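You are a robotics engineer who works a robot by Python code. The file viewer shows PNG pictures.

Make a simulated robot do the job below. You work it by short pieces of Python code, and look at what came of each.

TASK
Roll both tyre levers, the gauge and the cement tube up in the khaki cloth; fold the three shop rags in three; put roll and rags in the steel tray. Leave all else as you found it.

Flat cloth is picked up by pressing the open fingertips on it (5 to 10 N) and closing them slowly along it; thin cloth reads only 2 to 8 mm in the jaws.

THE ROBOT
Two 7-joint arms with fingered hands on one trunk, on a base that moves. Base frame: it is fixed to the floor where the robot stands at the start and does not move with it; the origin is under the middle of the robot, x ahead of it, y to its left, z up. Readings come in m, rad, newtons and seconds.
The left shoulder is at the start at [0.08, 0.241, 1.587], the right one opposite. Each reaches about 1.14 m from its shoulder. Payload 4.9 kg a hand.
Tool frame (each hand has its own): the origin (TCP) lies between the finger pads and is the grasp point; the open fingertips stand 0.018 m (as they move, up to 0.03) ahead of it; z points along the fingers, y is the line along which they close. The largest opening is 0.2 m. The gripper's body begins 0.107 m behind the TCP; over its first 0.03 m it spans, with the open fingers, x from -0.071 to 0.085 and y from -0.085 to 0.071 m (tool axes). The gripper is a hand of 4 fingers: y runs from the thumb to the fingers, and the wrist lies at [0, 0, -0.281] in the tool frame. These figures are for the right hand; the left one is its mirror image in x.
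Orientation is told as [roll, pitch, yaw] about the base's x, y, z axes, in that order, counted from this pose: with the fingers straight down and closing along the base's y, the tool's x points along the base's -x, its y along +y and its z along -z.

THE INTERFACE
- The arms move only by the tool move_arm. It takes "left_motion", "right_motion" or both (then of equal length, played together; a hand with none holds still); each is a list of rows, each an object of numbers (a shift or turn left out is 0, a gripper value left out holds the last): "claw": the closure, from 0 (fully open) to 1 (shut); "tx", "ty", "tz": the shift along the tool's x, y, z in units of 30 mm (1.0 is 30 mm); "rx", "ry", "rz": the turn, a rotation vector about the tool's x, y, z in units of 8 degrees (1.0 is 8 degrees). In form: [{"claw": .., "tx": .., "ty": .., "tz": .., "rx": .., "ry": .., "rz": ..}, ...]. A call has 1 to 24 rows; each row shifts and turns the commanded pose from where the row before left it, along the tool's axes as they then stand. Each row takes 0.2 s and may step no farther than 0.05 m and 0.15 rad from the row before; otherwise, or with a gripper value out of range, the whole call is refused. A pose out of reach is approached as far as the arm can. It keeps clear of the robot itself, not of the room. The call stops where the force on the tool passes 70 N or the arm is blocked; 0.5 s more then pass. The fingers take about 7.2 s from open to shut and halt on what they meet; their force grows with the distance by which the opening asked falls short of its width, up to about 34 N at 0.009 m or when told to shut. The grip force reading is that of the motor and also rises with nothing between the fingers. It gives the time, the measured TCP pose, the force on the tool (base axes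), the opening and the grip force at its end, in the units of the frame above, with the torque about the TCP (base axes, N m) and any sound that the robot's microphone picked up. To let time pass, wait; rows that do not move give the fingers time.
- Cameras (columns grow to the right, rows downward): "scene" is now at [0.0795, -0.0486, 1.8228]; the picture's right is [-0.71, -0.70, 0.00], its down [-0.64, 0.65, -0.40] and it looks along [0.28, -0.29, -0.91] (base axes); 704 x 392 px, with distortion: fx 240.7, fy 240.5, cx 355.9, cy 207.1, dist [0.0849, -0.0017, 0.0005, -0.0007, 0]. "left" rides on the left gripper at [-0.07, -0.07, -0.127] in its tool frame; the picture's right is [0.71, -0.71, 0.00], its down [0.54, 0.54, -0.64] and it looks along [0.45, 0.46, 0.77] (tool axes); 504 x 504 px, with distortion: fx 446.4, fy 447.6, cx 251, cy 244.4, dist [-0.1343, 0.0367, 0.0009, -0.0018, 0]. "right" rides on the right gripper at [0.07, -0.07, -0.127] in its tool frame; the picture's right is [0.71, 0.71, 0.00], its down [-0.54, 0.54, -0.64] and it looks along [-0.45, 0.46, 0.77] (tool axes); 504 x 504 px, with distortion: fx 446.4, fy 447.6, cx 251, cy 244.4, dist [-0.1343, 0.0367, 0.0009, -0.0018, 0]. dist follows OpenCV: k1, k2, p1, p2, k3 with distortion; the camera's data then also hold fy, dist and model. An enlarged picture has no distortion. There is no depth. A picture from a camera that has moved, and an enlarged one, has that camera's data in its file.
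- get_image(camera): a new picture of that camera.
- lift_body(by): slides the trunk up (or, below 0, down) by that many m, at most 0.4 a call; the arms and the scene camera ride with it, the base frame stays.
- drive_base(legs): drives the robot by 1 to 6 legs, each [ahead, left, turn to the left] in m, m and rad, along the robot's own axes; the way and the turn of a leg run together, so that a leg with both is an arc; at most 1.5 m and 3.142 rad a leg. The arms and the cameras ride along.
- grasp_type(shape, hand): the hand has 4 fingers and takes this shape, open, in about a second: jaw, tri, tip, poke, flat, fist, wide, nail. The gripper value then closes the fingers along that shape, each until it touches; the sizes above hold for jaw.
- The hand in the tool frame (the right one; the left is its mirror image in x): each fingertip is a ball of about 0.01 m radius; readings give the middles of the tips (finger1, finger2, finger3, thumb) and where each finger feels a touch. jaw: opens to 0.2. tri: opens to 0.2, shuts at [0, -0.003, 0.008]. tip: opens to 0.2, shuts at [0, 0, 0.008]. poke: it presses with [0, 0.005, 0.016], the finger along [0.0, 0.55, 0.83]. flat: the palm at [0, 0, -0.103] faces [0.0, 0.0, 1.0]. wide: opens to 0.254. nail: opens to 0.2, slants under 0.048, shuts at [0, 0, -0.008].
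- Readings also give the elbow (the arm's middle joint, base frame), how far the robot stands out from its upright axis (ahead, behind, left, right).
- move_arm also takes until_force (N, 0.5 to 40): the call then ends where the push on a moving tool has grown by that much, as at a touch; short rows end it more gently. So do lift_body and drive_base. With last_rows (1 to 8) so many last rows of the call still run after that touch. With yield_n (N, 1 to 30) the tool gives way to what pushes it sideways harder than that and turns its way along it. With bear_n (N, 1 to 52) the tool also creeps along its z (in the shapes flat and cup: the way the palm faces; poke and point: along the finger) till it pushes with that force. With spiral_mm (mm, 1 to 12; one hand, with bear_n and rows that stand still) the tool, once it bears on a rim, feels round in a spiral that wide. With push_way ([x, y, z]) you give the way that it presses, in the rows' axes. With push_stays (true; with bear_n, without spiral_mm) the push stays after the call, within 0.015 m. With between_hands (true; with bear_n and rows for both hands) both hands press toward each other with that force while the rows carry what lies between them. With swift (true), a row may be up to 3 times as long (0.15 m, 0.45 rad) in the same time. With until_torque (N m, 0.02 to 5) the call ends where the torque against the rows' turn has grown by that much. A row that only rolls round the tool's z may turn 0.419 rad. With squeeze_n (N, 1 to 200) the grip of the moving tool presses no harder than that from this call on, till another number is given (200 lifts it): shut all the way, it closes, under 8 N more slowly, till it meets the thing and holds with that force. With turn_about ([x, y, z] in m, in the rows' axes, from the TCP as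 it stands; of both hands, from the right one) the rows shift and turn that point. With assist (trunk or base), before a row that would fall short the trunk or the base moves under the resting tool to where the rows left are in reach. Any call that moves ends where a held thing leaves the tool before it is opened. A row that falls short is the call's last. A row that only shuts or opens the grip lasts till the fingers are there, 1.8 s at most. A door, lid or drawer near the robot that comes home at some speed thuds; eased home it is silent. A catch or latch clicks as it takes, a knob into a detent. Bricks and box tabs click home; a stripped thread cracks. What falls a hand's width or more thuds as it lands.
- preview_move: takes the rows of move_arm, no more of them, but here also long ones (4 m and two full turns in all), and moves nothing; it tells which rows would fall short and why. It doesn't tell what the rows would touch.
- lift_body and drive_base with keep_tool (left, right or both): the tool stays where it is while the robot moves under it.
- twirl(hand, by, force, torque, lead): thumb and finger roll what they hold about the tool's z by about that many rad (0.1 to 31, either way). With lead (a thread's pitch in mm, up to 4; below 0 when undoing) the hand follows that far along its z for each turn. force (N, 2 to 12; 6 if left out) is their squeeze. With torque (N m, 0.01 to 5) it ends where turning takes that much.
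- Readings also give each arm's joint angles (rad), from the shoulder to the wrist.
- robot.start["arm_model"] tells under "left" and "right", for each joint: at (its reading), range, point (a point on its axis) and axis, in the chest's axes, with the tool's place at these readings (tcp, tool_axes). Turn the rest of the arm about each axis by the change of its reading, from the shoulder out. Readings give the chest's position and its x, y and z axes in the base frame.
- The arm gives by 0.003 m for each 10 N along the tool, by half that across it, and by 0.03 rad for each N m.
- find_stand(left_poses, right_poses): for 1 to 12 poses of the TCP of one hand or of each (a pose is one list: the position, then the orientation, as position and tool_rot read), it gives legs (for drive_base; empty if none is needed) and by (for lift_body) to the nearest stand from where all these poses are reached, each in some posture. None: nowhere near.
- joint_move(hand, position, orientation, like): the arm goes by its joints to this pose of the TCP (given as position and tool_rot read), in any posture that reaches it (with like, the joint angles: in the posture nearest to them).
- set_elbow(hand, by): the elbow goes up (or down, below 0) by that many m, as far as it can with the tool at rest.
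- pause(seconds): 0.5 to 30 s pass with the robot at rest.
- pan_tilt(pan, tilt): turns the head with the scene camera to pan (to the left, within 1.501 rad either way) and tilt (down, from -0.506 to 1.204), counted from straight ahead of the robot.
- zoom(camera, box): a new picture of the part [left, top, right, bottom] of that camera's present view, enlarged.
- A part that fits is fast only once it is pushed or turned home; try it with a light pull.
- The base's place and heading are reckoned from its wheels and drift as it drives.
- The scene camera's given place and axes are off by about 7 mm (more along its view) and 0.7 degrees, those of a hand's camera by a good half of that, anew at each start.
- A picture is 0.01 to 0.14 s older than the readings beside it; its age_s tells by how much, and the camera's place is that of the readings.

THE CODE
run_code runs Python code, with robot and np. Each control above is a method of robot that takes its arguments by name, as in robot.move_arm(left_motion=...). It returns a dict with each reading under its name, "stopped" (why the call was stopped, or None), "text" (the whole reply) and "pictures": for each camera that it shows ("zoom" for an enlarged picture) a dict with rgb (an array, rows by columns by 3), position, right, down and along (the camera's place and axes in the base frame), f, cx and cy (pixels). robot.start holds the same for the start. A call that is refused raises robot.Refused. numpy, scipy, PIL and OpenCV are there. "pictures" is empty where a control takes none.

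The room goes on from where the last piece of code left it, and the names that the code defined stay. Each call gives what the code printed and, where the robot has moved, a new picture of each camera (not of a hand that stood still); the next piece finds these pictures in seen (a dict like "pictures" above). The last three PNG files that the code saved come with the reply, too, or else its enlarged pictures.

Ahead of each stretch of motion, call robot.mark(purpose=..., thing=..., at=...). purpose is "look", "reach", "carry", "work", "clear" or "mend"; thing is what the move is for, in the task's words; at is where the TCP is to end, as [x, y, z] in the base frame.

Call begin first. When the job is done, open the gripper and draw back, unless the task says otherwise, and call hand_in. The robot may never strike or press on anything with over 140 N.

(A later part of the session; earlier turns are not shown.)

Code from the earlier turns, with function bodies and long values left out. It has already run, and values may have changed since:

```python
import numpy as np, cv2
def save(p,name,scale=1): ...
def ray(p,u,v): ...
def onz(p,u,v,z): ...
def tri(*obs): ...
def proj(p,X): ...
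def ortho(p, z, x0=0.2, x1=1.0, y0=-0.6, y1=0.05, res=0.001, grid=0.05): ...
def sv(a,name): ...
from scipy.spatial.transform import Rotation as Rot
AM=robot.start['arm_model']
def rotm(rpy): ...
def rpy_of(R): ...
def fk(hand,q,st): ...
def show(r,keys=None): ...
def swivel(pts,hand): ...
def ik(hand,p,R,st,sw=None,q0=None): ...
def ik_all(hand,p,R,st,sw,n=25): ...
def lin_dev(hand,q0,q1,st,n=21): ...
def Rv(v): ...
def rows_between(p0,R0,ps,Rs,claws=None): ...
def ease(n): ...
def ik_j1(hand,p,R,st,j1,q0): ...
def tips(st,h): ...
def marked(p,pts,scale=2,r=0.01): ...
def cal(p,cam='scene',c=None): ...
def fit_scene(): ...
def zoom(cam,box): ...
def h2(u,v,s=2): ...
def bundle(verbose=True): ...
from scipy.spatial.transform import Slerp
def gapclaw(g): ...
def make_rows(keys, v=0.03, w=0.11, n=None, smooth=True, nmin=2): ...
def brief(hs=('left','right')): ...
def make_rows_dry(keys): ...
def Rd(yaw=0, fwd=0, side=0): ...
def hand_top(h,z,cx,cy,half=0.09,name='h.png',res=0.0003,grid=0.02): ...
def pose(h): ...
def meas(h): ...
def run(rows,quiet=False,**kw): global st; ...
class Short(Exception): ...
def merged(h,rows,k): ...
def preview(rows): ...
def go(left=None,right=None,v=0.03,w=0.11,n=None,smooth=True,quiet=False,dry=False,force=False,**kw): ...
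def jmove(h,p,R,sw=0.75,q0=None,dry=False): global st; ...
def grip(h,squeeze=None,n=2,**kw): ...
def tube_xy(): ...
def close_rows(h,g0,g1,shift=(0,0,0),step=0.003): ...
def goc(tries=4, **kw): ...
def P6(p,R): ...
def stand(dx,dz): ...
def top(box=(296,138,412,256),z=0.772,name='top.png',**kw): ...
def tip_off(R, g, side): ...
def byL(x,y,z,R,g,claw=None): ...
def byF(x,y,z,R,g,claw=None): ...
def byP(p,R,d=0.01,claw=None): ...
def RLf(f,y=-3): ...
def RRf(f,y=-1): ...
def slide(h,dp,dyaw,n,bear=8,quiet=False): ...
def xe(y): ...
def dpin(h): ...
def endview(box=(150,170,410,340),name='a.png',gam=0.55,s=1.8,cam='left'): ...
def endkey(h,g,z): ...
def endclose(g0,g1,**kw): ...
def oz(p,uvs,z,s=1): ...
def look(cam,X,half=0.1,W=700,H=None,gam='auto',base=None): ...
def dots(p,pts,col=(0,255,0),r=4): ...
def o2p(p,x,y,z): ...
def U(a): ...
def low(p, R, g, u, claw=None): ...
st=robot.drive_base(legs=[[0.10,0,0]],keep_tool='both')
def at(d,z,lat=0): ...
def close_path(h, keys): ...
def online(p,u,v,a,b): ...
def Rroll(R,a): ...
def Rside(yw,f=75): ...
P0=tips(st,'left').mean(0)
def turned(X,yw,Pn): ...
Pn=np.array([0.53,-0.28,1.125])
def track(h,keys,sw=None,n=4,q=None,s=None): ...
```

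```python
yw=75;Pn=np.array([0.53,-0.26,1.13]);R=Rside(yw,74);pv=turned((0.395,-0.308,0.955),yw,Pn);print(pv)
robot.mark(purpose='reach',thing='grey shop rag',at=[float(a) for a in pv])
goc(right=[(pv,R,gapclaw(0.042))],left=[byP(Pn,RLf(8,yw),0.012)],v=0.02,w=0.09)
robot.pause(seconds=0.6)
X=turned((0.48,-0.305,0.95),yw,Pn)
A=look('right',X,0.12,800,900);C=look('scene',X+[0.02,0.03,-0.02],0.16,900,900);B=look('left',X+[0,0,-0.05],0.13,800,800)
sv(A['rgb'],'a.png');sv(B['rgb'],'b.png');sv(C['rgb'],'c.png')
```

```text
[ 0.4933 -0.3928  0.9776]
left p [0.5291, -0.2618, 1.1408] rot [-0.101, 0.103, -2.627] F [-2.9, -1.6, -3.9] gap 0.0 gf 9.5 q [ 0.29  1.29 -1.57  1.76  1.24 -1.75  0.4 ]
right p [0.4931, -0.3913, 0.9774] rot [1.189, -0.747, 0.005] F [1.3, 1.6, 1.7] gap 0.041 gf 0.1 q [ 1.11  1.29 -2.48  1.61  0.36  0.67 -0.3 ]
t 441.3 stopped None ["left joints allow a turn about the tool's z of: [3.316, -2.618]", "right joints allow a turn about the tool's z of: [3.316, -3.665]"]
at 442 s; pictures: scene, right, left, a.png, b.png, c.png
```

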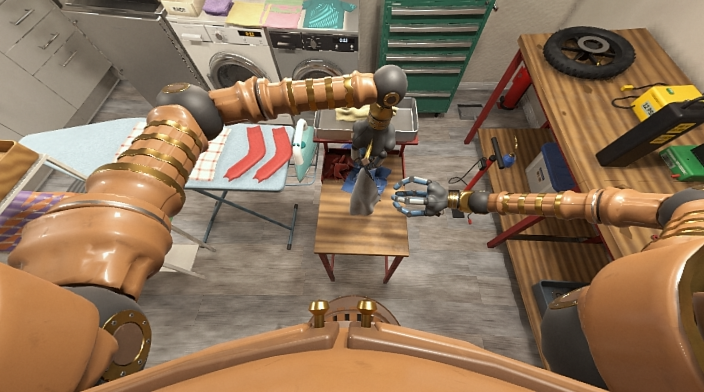

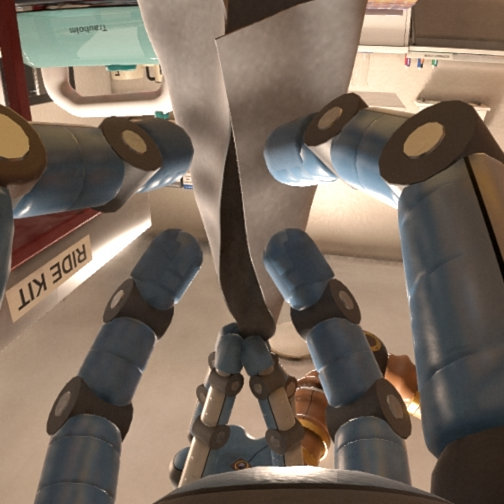

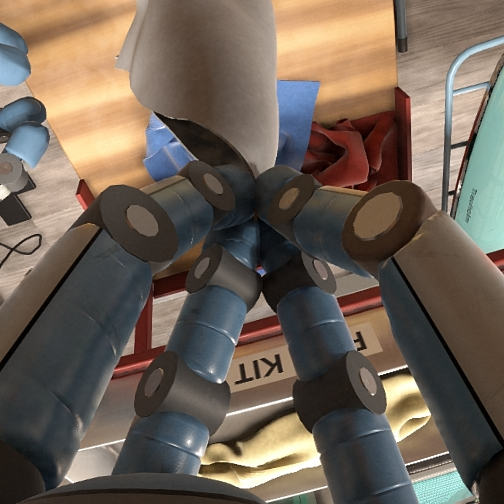

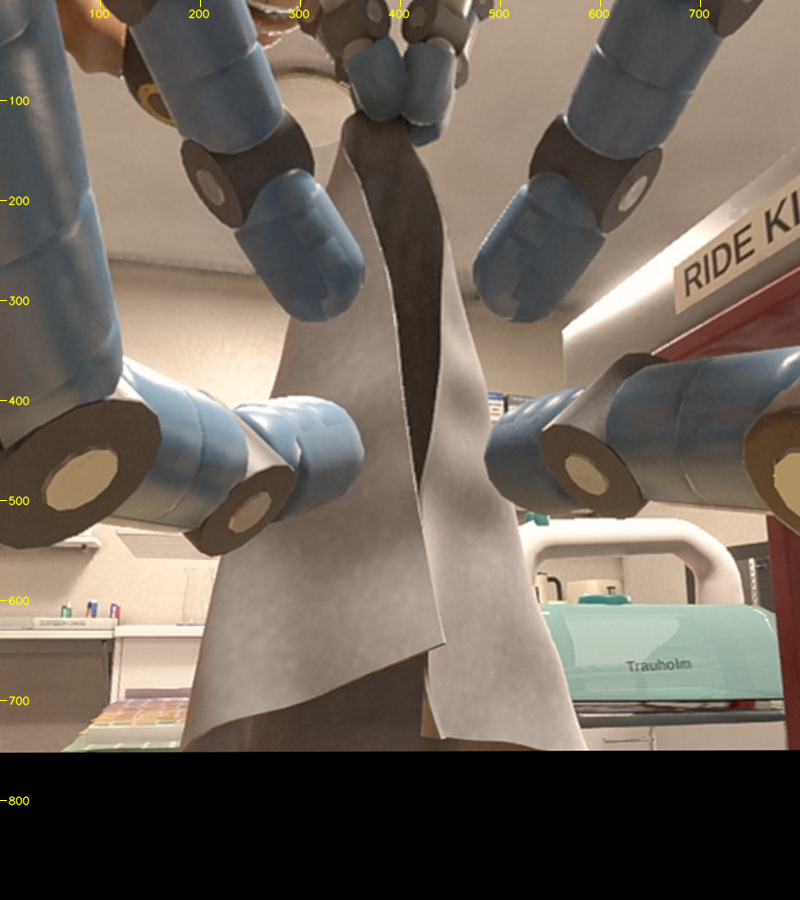

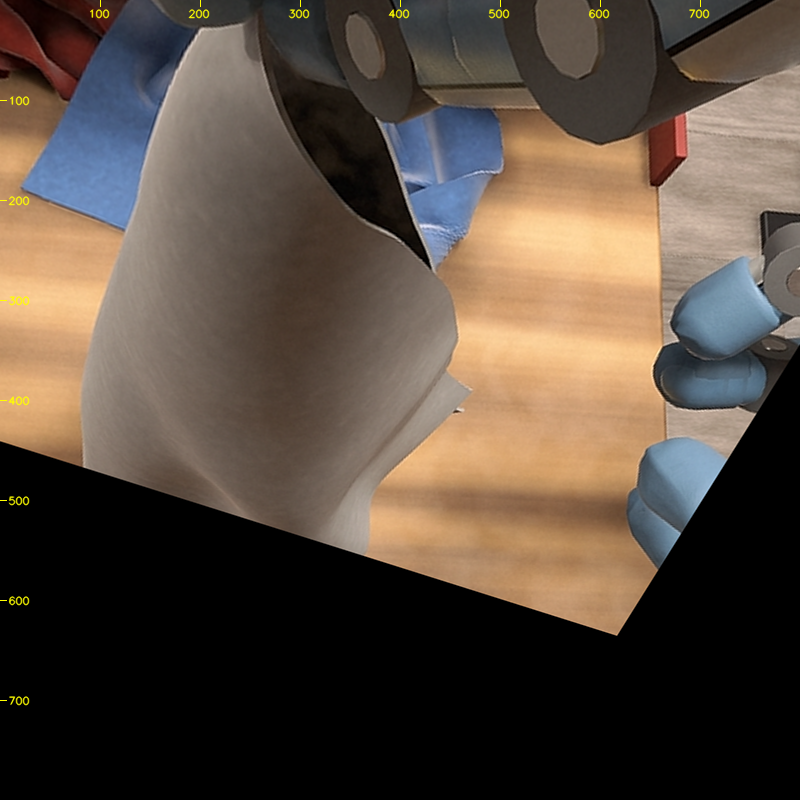

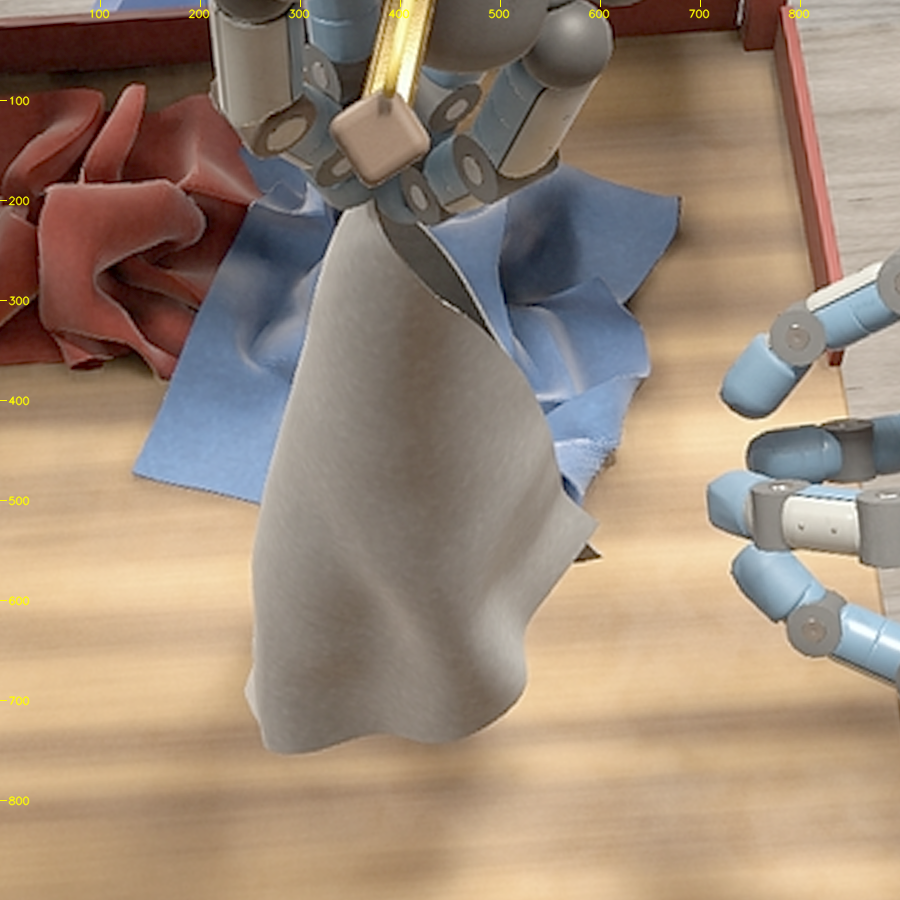

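```python
cL=tri((A,445,644),(C,599,522),(B,472,391));cR=tri((A,443,738),(C,602,559),(B,464,411));print(cL,cR)
def curve_match(p,uvs,q,poly):
    poly=np.array(poly,float);t=np.linspace(0,len(poly)-1,200);Q=np.stack([np.interp(t,np.arange(len(poly)),poly[:,j]) for j in(0,1)],1)
    out=[]
    for u,v in uvs:
        b=min((tri((p,u,v),(q,*w)) for w in Q[::2]),key=lambda r:sum(r[1]));out.append(b[0]);print('   ',np.round(b[0],4),b[1])
    return np.array(out)
print('left edge');eL=curve_match(A,((352,170),(375,225),(393,290),(401,370),(413,460),(425,550)),C,((375,205),(385,240),(410,270),(442,300),(470,318),(505,352),(530,400),(550,450),(563,497),(599,522)))
print('right edge');eR=curve_match(A,((428,175),(443,230),(440,300),(438,380),(428,450)),C,((420,222),(445,245),(465,280),(485,315),(505,352),(530,400),(550,450)))
print('right edge B');eR2=curve_match(A,((428,175),(443,230),(440,300),(438,380)),B,((360,80),(380,120),(400,170),(420,220),(435,270),(450,310)))
print(tips(st,'right'))
```

```text
(array([ 0.5177, -0.3341,  0.9168]), [0.0004, 0.001, 0.0011]) (array([ 0.5157, -0.3363,  0.8939]), [0.0001, 0.0015, 0.0014])
left edge
    [ 0.5029 -0.2798  1.0832] [0.0, 0.0]
    [ 0.5087 -0.2918  1.0556] [0.0, 0.0]
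    [ 0.5132 -0.2995  1.029 ] [0.0003, 0.0003]
    [ 0.5131 -0.3081  0.9983] [0.0002, 0.0002]
    [ 0.5156 -0.3137  0.9691] [0.0003, 0.0003]
    [ 0.5175 -0.3183  0.9421] [0.0001, 0.0001]
right edge
    [ 0.5338 -0.2713  1.0907] [0.0012, 0.0012]
    [ 0.5374 -0.2809  1.0638] [0.0001, 0.0001]
    [ 0.5315 -0.2936  1.0301] [0.0001, 0.0001]
    [ 0.5267 -0.3047  0.9976] [0.0002, 0.0002]
    [ 0.5202 -0.3126  0.9724] [0.0002, 0.0002]
right edge B
    [ 0.532  -0.2766  1.0873] [0.0012, 0.0012]
    [ 0.5365 -0.2831  1.0625] [0.0, 0.0]
    [ 0.53   -0.2976  1.0281] [0.0, 0.0]
    [ 0.5249 -0.3093  0.9959] [0.0, 0.0]
[[ 0.4718 -0.3844  0.9543]
 [ 0.4753 -0.3717  0.9968]
 [ 0.5178 -0.3842  0.9959]
 [ 0.5151 -0.3941  0.9537]]
at 442 s; pictures: none, as the robot has not moved
```

```python
R=Rside(88,73);g=0.031;s_=(g/2+0.0095)/2**.5;lat=np.array([np.sin(np.radians(88)),-np.cos(np.radians(88)),0]);a=R[:,2]
S0=np.array([0.522,-0.288,1.056])+lat*s_
robot.mark(purpose='reach',thing='grey shop rag',at=[float(x) for x in S0])
go(right=[byP(S0-0.04*a,R,0.008,gapclaw(g)),byP(S0-0.012*a,R,0.008),byP(S0+0.022*a,R,0.008)],v=0.014,w=0.08)
print(tips(st,'right'))
X=S0
A=look('right',X+[0,0,-0.03],0.09,800,900);C=look('scene',X+[0.0,0.0,-0.08],0.14,900,900);B=look('left',X+[0,0,-0.05],0.09,800,800)
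sv(A['rgb'],'a.png');sv(B['rgb'],'b.png');sv(C['rgb'],'c.png')
```

```text
right p [0.5403, -0.275, 1.0517] rot [1.168, -0.742, 0.246] F [1.3, 1.0, 4.2] gap 0.0312 gf 0.0 q [ 0.84  1.39 -2.34  1.6   0.28  0.67 -0.08]
t 445.7 stopped None ["right joints allow a turn about the tool's z of: [3.316, -3.84]"]
[[ 0.5219 -0.2715  1.0321]
 [ 0.5223 -0.2617  1.0671]
 [ 0.5588 -0.2623  1.0668]
 [ 0.5591 -0.2724  1.0319]]
at 447 s; pictures: scene, right, a.png, b.png, c.png
```

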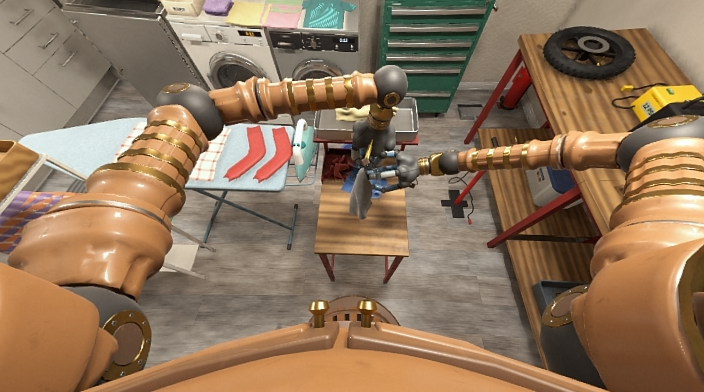

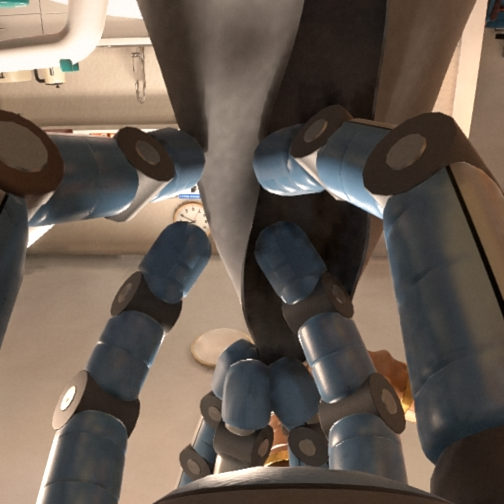

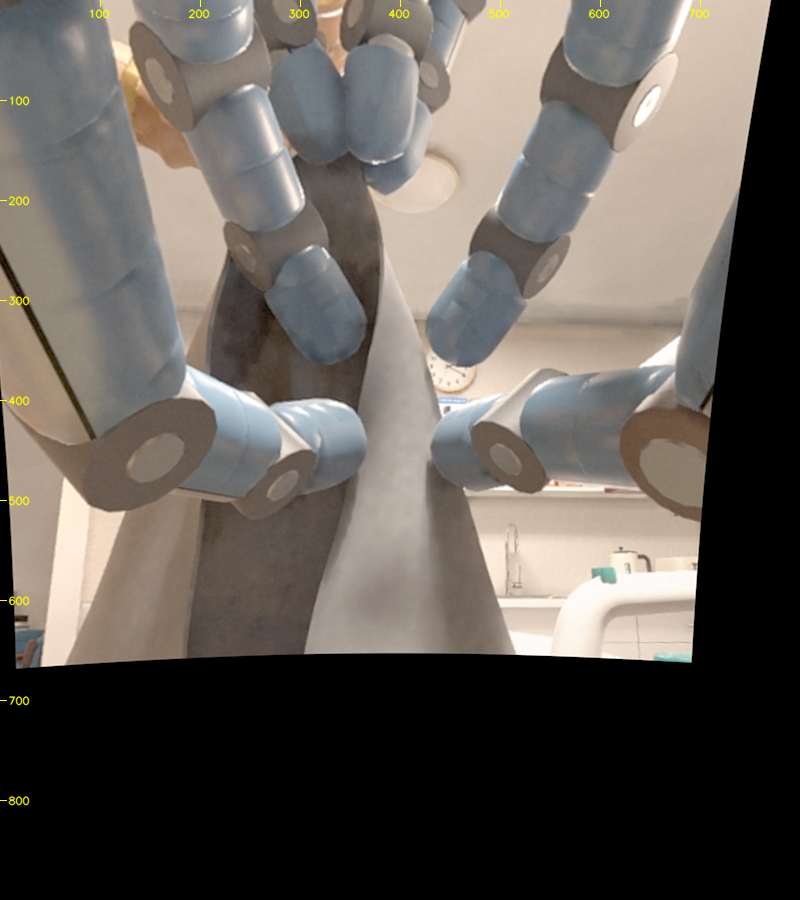

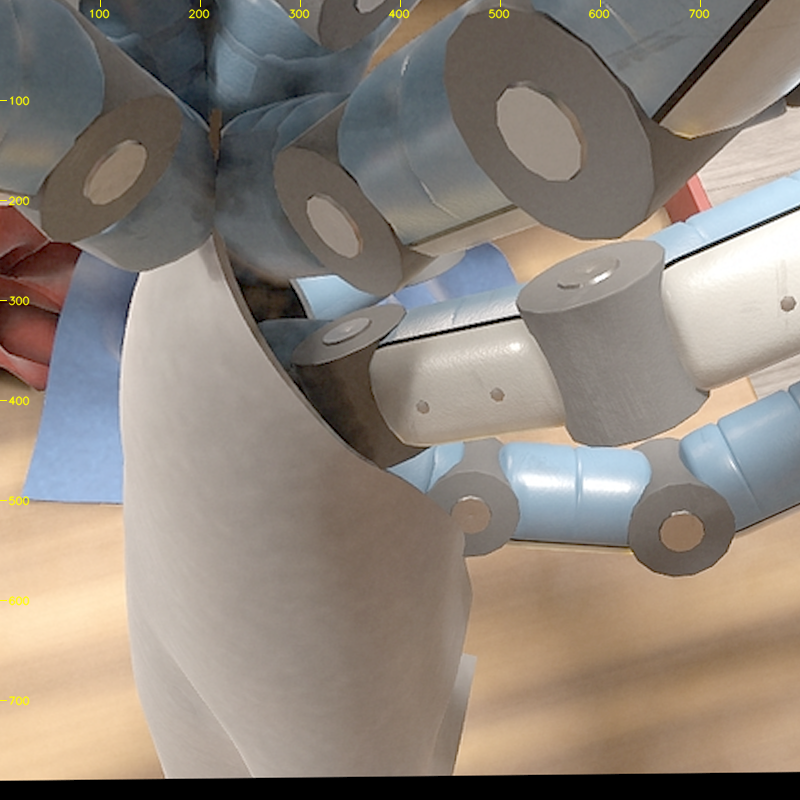

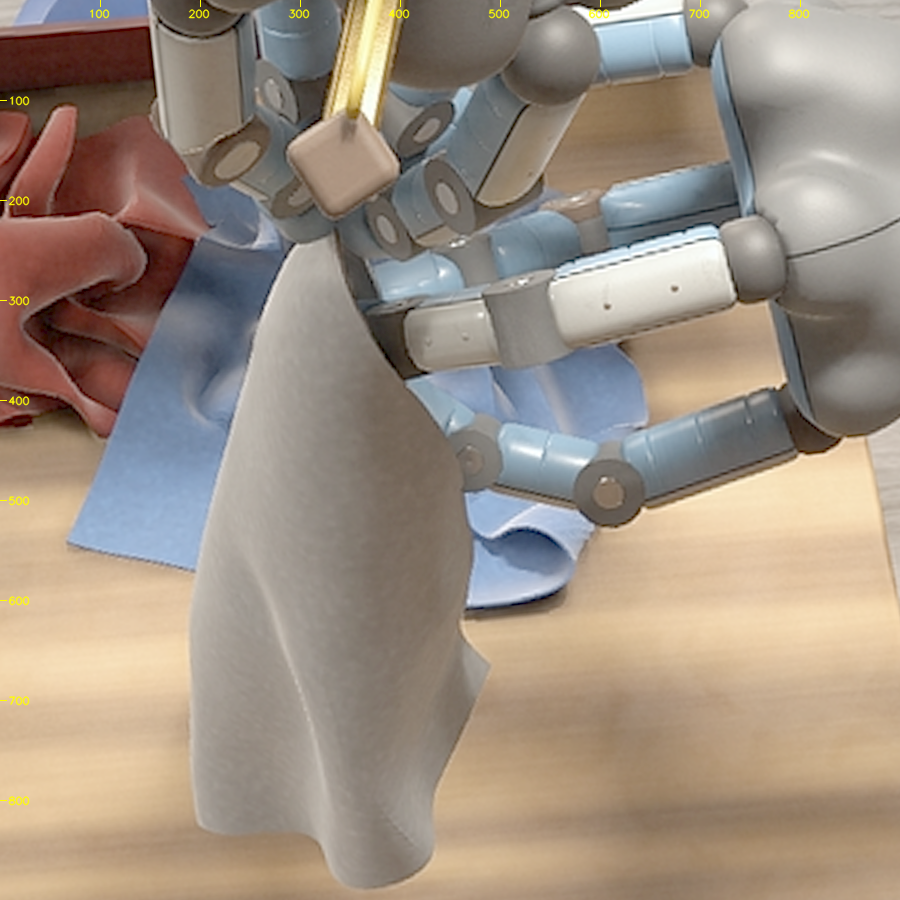

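```python
def lp(p,R,g,side): return (np.array(p,float)-tip_off(R,g,side),R,gapclaw(g))
R=Rside(84,73)
robot.mark(purpose='reach',thing='grey shop rag',at=[0.542,-0.29,0.99])
run({'right':close_path('right',[lp((0.518,-0.270,1.04),Rside(86,73),0.062,[-1,0,0]),lp((0.514,-0.282,0.985),R,0.066,[-1,0,0])])})
print(tips(st,'right'))
X=np.array([0.53,-0.3,0.97])
A=look('right',X+[0,0,0.0],0.08,800,900);C=look('scene',X,0.14,900,900);B=look('left',X,0.10,800,800)
sv(A['rgb'],'a.png');sv(B['rgb'],'b.png');sv(C['rgb'],'c.png')
```

```text
right p [0.5423, -0.2927, 0.9872] rot [1.169, -0.74, 0.175] F [0.5, 3.0, 4.9] gap 0.0643 gf 0.2 q [ 0.86  1.27 -2.37  1.48  0.28  0.68 -0.14]
t 450.4 stopped None ["right joints allow a turn about the tool's z of: [3.316, -3.665]"]
[[ 0.5126 -0.2904  0.9571]
 [ 0.5148 -0.2732  1.0139]
 [ 0.5745 -0.2799  1.0142]
 [ 0.5722 -0.2961  0.9559]]
at 451 s; pictures: scene, right, a.png, b.png, c.png
```

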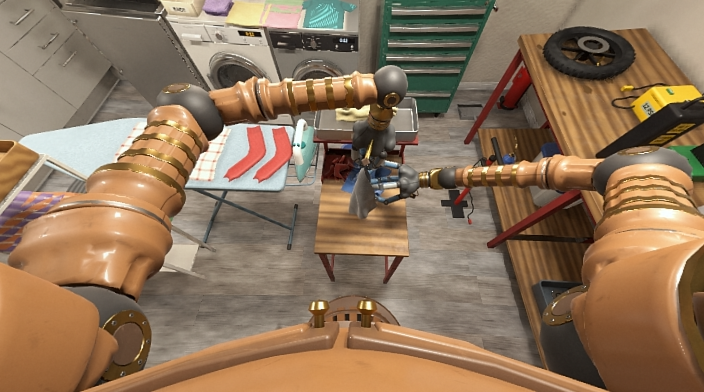

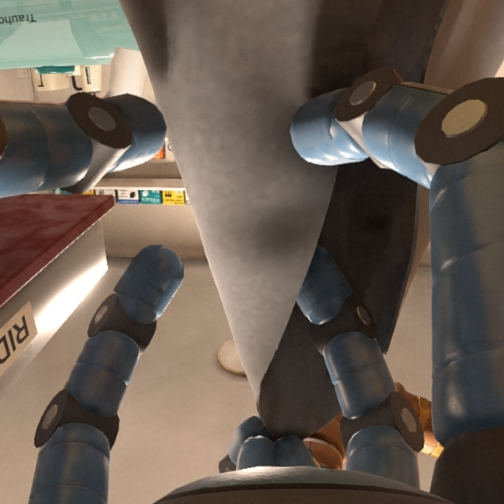

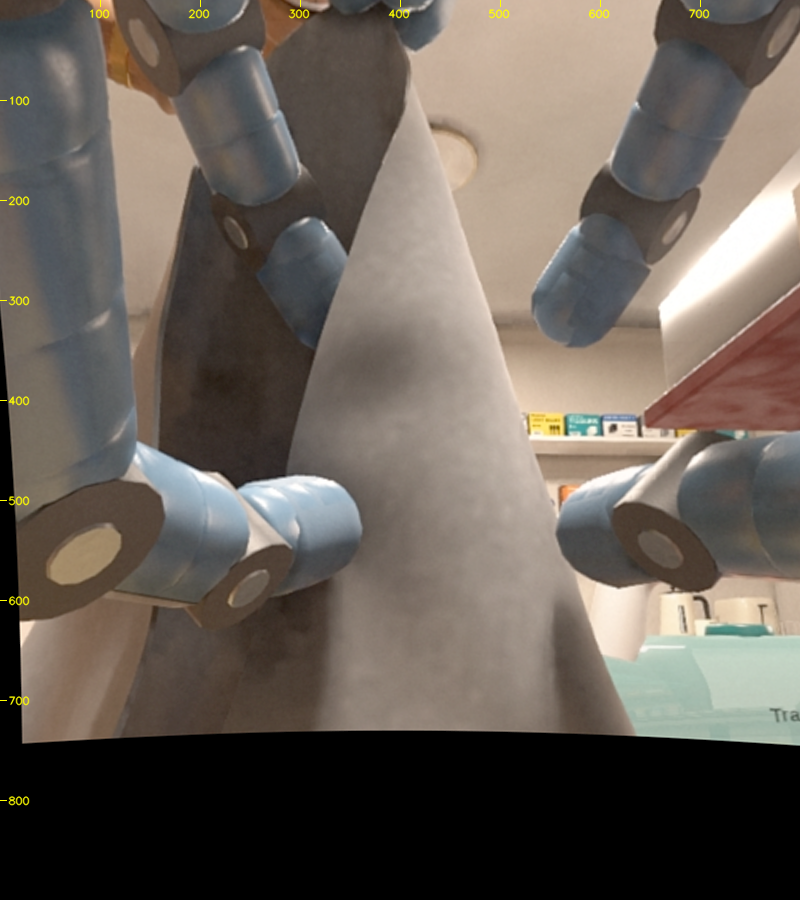

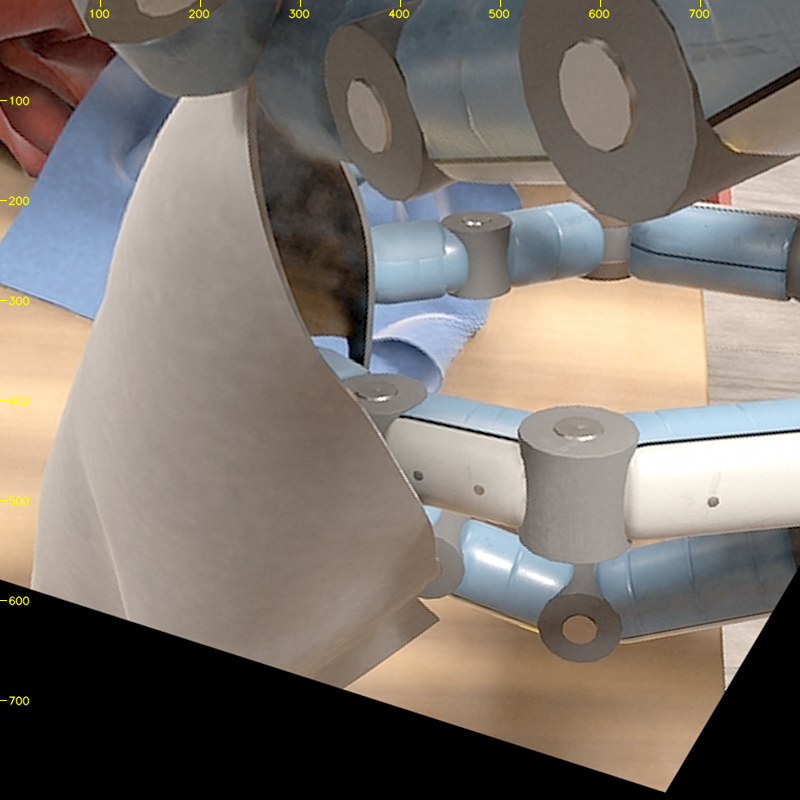

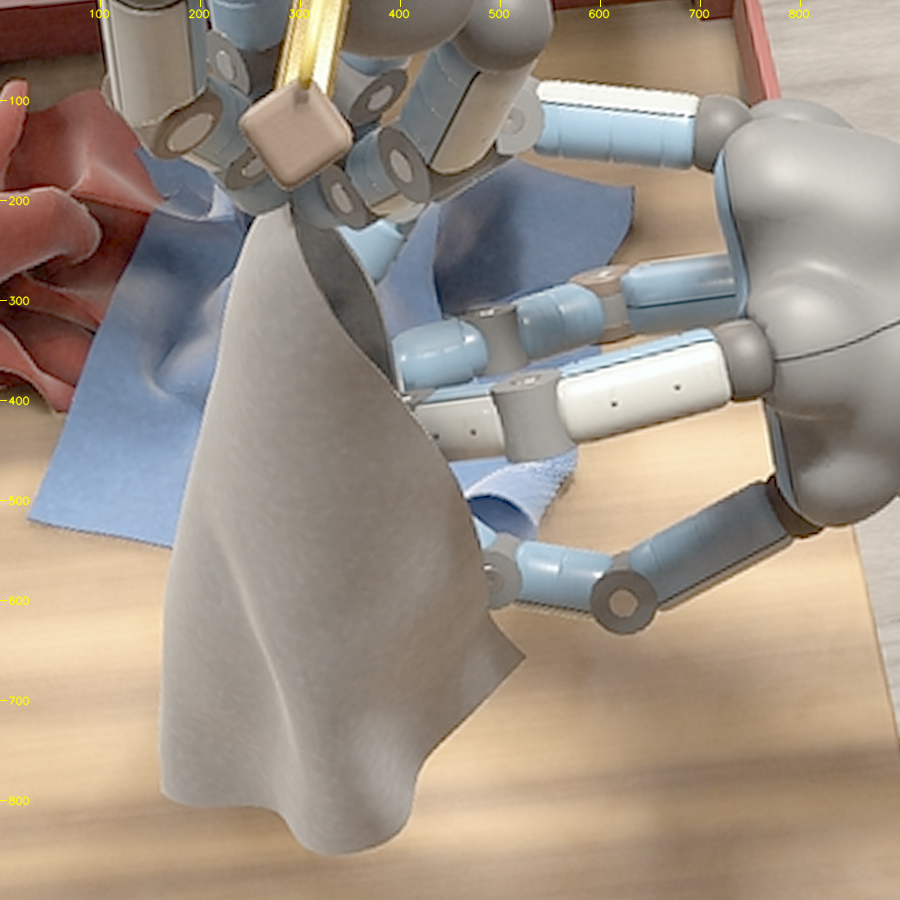

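```python
run({'right':close_path('right',[lp((0.489,-0.284,0.985),R,0.10,[-1,0,0])])})
print(tips(st,'right'))
X=np.array([0.53,-0.3,0.96])
A=look('right',X+[0,0,0.0],0.08,800,900);C=look('scene',X,0.14,900,900);B=look('left',X,0.10,800,800)
sv(A['rgb'],'a.png');sv(B['rgb'],'b.png');sv(C['rgb'],'c.png')
```

```text
right p [0.5303, -0.2957, 0.9868] rot [1.168, -0.74, 0.175] F [1.8, 2.0, 3.0] gap 0.0979 gf 0.0 q [ 0.89  1.27 -2.38  1.52  0.27  0.66 -0.16]
t 452.6 stopped None ["right joints allow a turn about the tool's z of: [3.316, -3.665]"]
[[ 0.4877 -0.2956  0.9446]
 [ 0.4916 -0.2703  1.0244]
 [ 0.5746 -0.2794  1.0253]
 [ 0.5723 -0.3035  0.9436]]
at 453 s; pictures: scene, right, a.png, b.png, c.png
```

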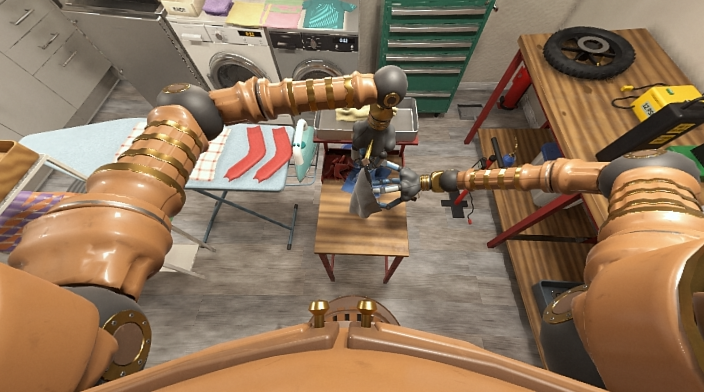

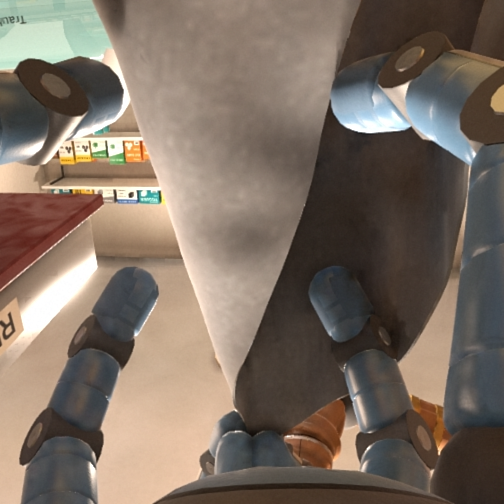

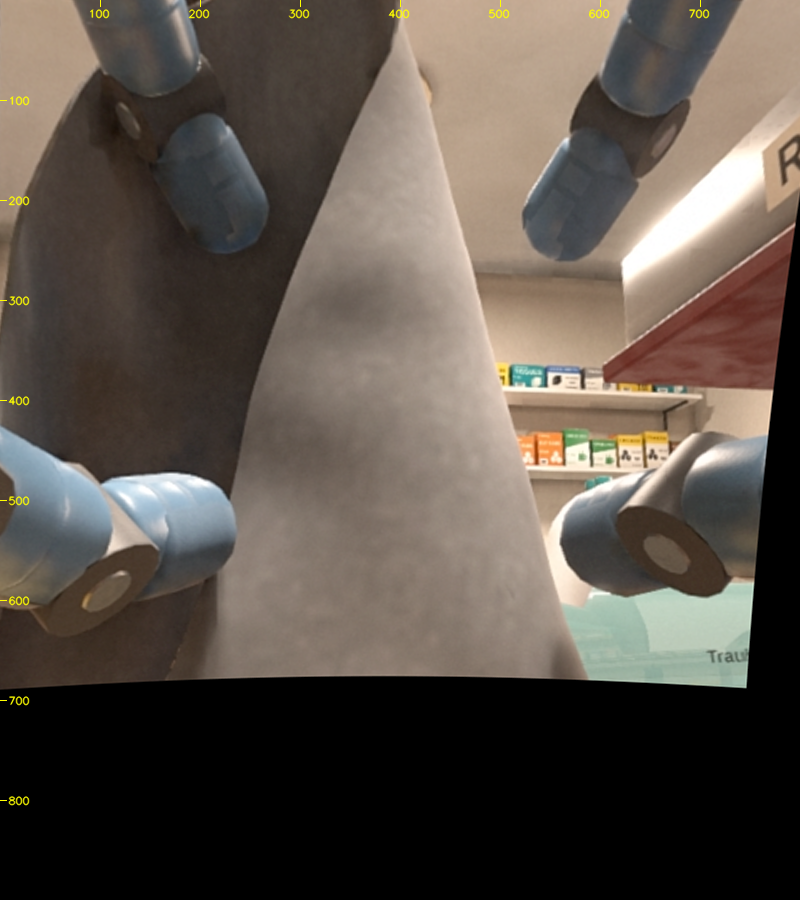

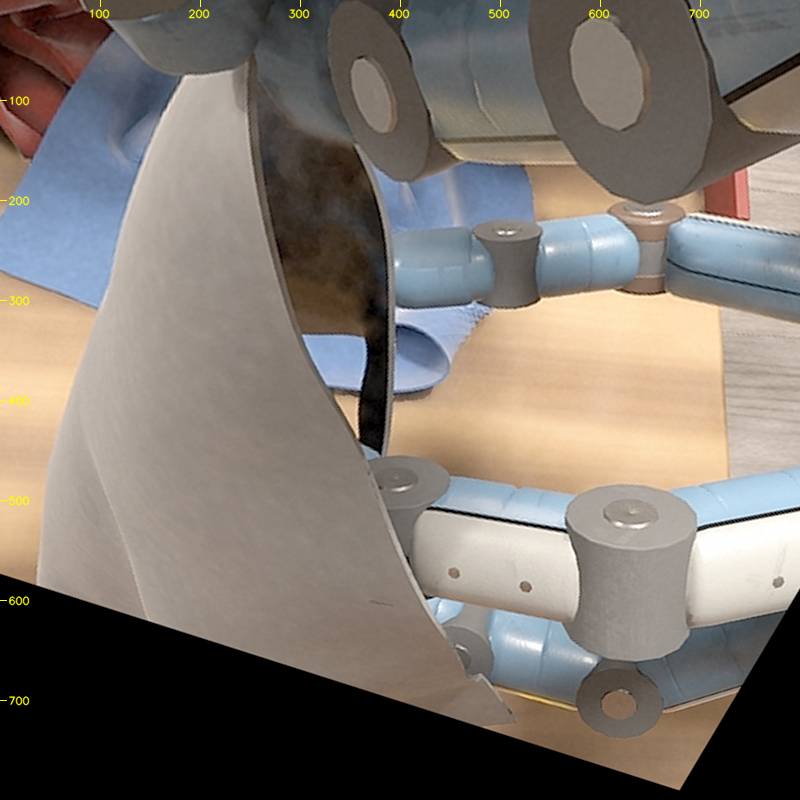

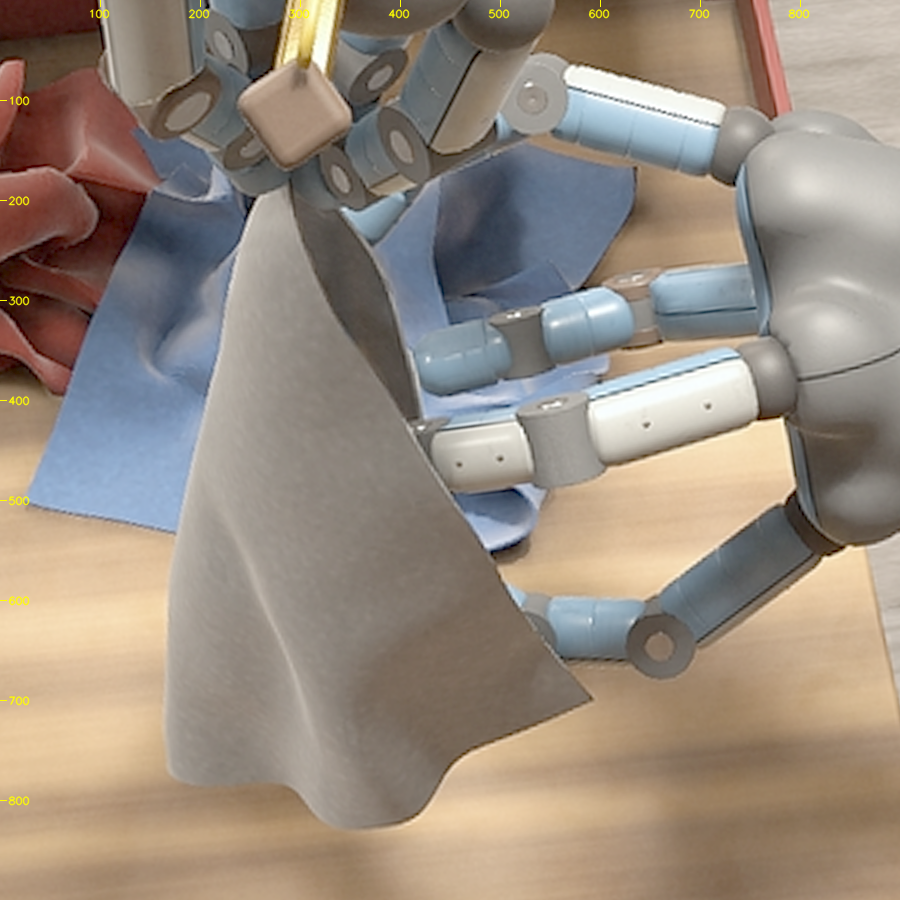

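```python
robot.mark(purpose='work',thing='grey shop rag',at=[0.53,-0.26,1.14])
goc(left=[byP(Pn,RLf(8,100),0.012),byP(Pn,RLf(8,122),0.012)],right=[lp((0.491,-0.282,0.98),R,0.10,[-1,0,0]),lp((0.504,-0.272,0.965),R,0.10,[-1,0,0])],v=0.01,w=0.08)
print(tips(st,'right'))
X=np.array([0.54,-0.3,0.94])
A=look('right',X+[0,0,0.0],0.08,800,900);C=look('scene',X,0.14,900,900);B=look('left',X,0.11,800,800)
sv(A['rgb'],'a.png');sv(B['rgb'],'b.png');sv(C['rgb'],'c.png')
```

```text
left p [0.5305, -0.2615, 1.1406] rot [-0.1, 0.105, -1.801] F [-0.6, -0.8, -2.9] gap 0.0 gf 9.8 q [ 0.28  1.32 -1.57  1.68  1.36 -1.73  1.17]
right p [0.5454, -0.2843, 0.9667] rot [1.169, -0.74, 0.175] F [0.1, 2.0, 4.3] gap 0.0982 gf 0.1 q [ 0.84  1.23 -2.37  1.43  0.27  0.69 -0.15]
t 456.1 stopped None ["left joints allow a turn about the tool's z of: [4.189, -1.92]", "right joints allow a turn about the tool's z of: [3.316, -3.665]"]
[[ 0.5028 -0.2842  0.9245]
 [ 0.5067 -0.259   1.0044]
 [ 0.5897 -0.268   1.0052]
 [ 0.5874 -0.292   0.9235]]
at 458 s; pictures: scene, right, left, a.png, b.png, c.png
```

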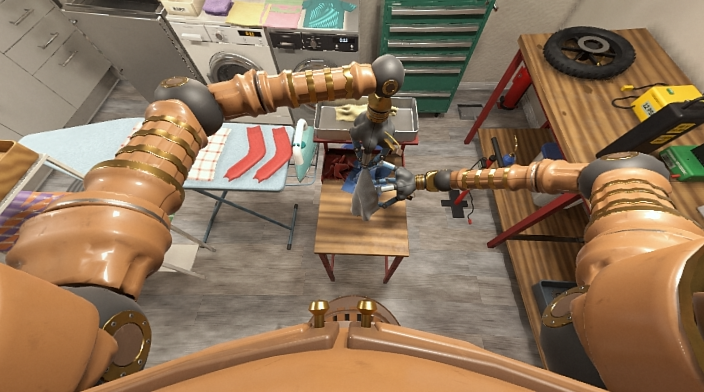

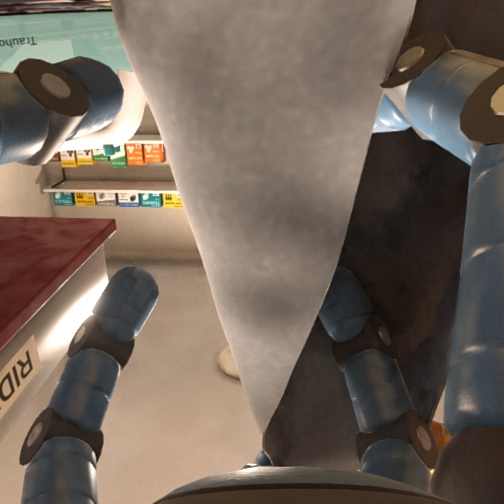

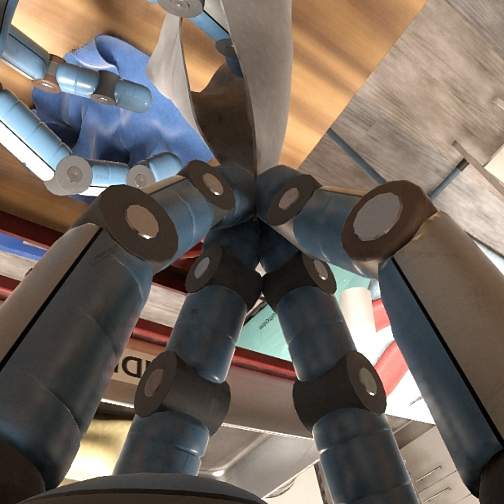

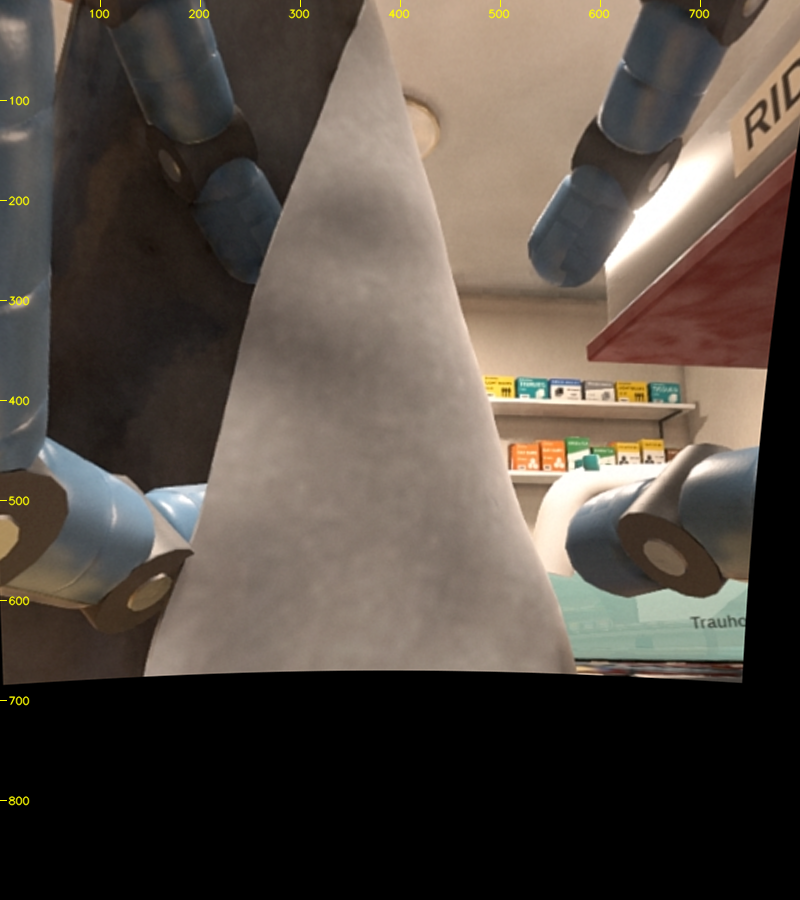

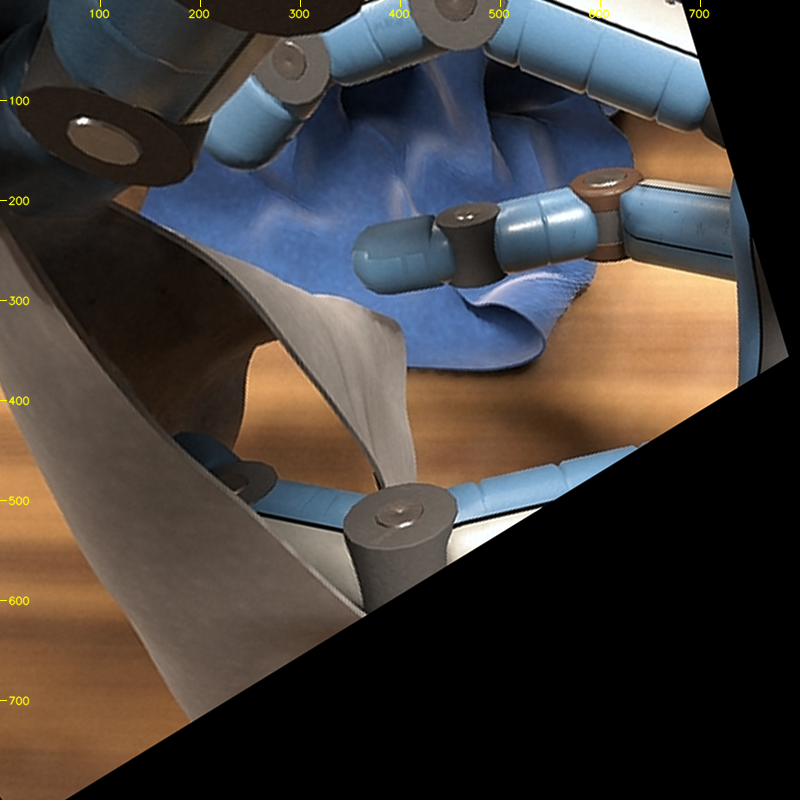

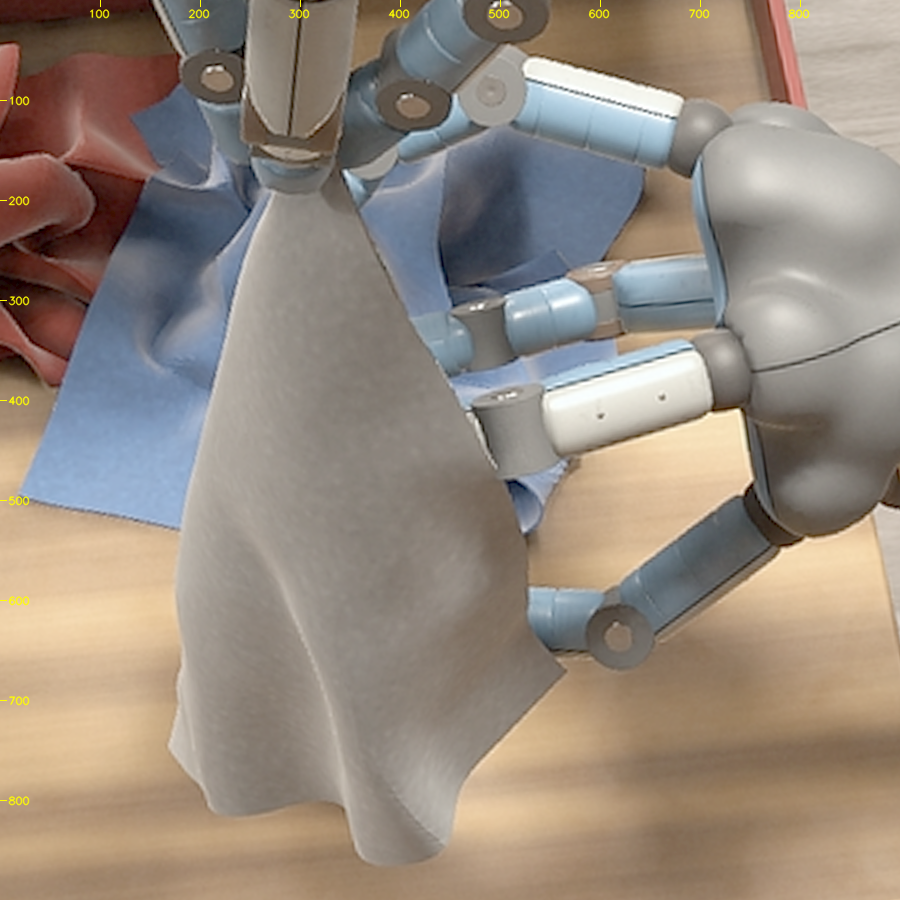

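```python
robot.mark(purpose='reach',thing='grey shop rag',at=[0.55,-0.30,0.93])
run({'right':close_path('right',[byP((0.549,-0.285,0.947),R,0.008,gapclaw(0.065)),byP((0.548,-0.297,0.928),R,0.008,gapclaw(0.034))])})
print(tips(st,'right'))
X=np.array([0.545,-0.31,0.92])
A=look('right',X+[0,0,0.0],0.07,800,900);C=look('scene',X,0.12,900,900);B=look('left',X,0.09,800,800)
sv(A['rgb'],'a.png');sv(B['rgb'],'b.png');sv(C['rgb'],'c.png')
```

```text
right p [0.5474, -0.305, 0.9297] rot [1.169, -0.74, 0.175] F [0.9, 2.7, 2.3] gap 0.0367 gf 0.1 q [ 0.83  1.17 -2.38  1.3   0.25  0.77 -0.16]
t 460.6 stopped None ["right joints allow a turn about the tool's z of: [3.316, -3.491]"]
[[ 0.5283 -0.3015  0.909 ]
 [ 0.5313 -0.2914  0.9442]
 [ 0.5666 -0.2952  0.944 ]
 [ 0.5652 -0.3051  0.9111]]
at 462 s; pictures: scene, right, a.png, b.png, c.png
```

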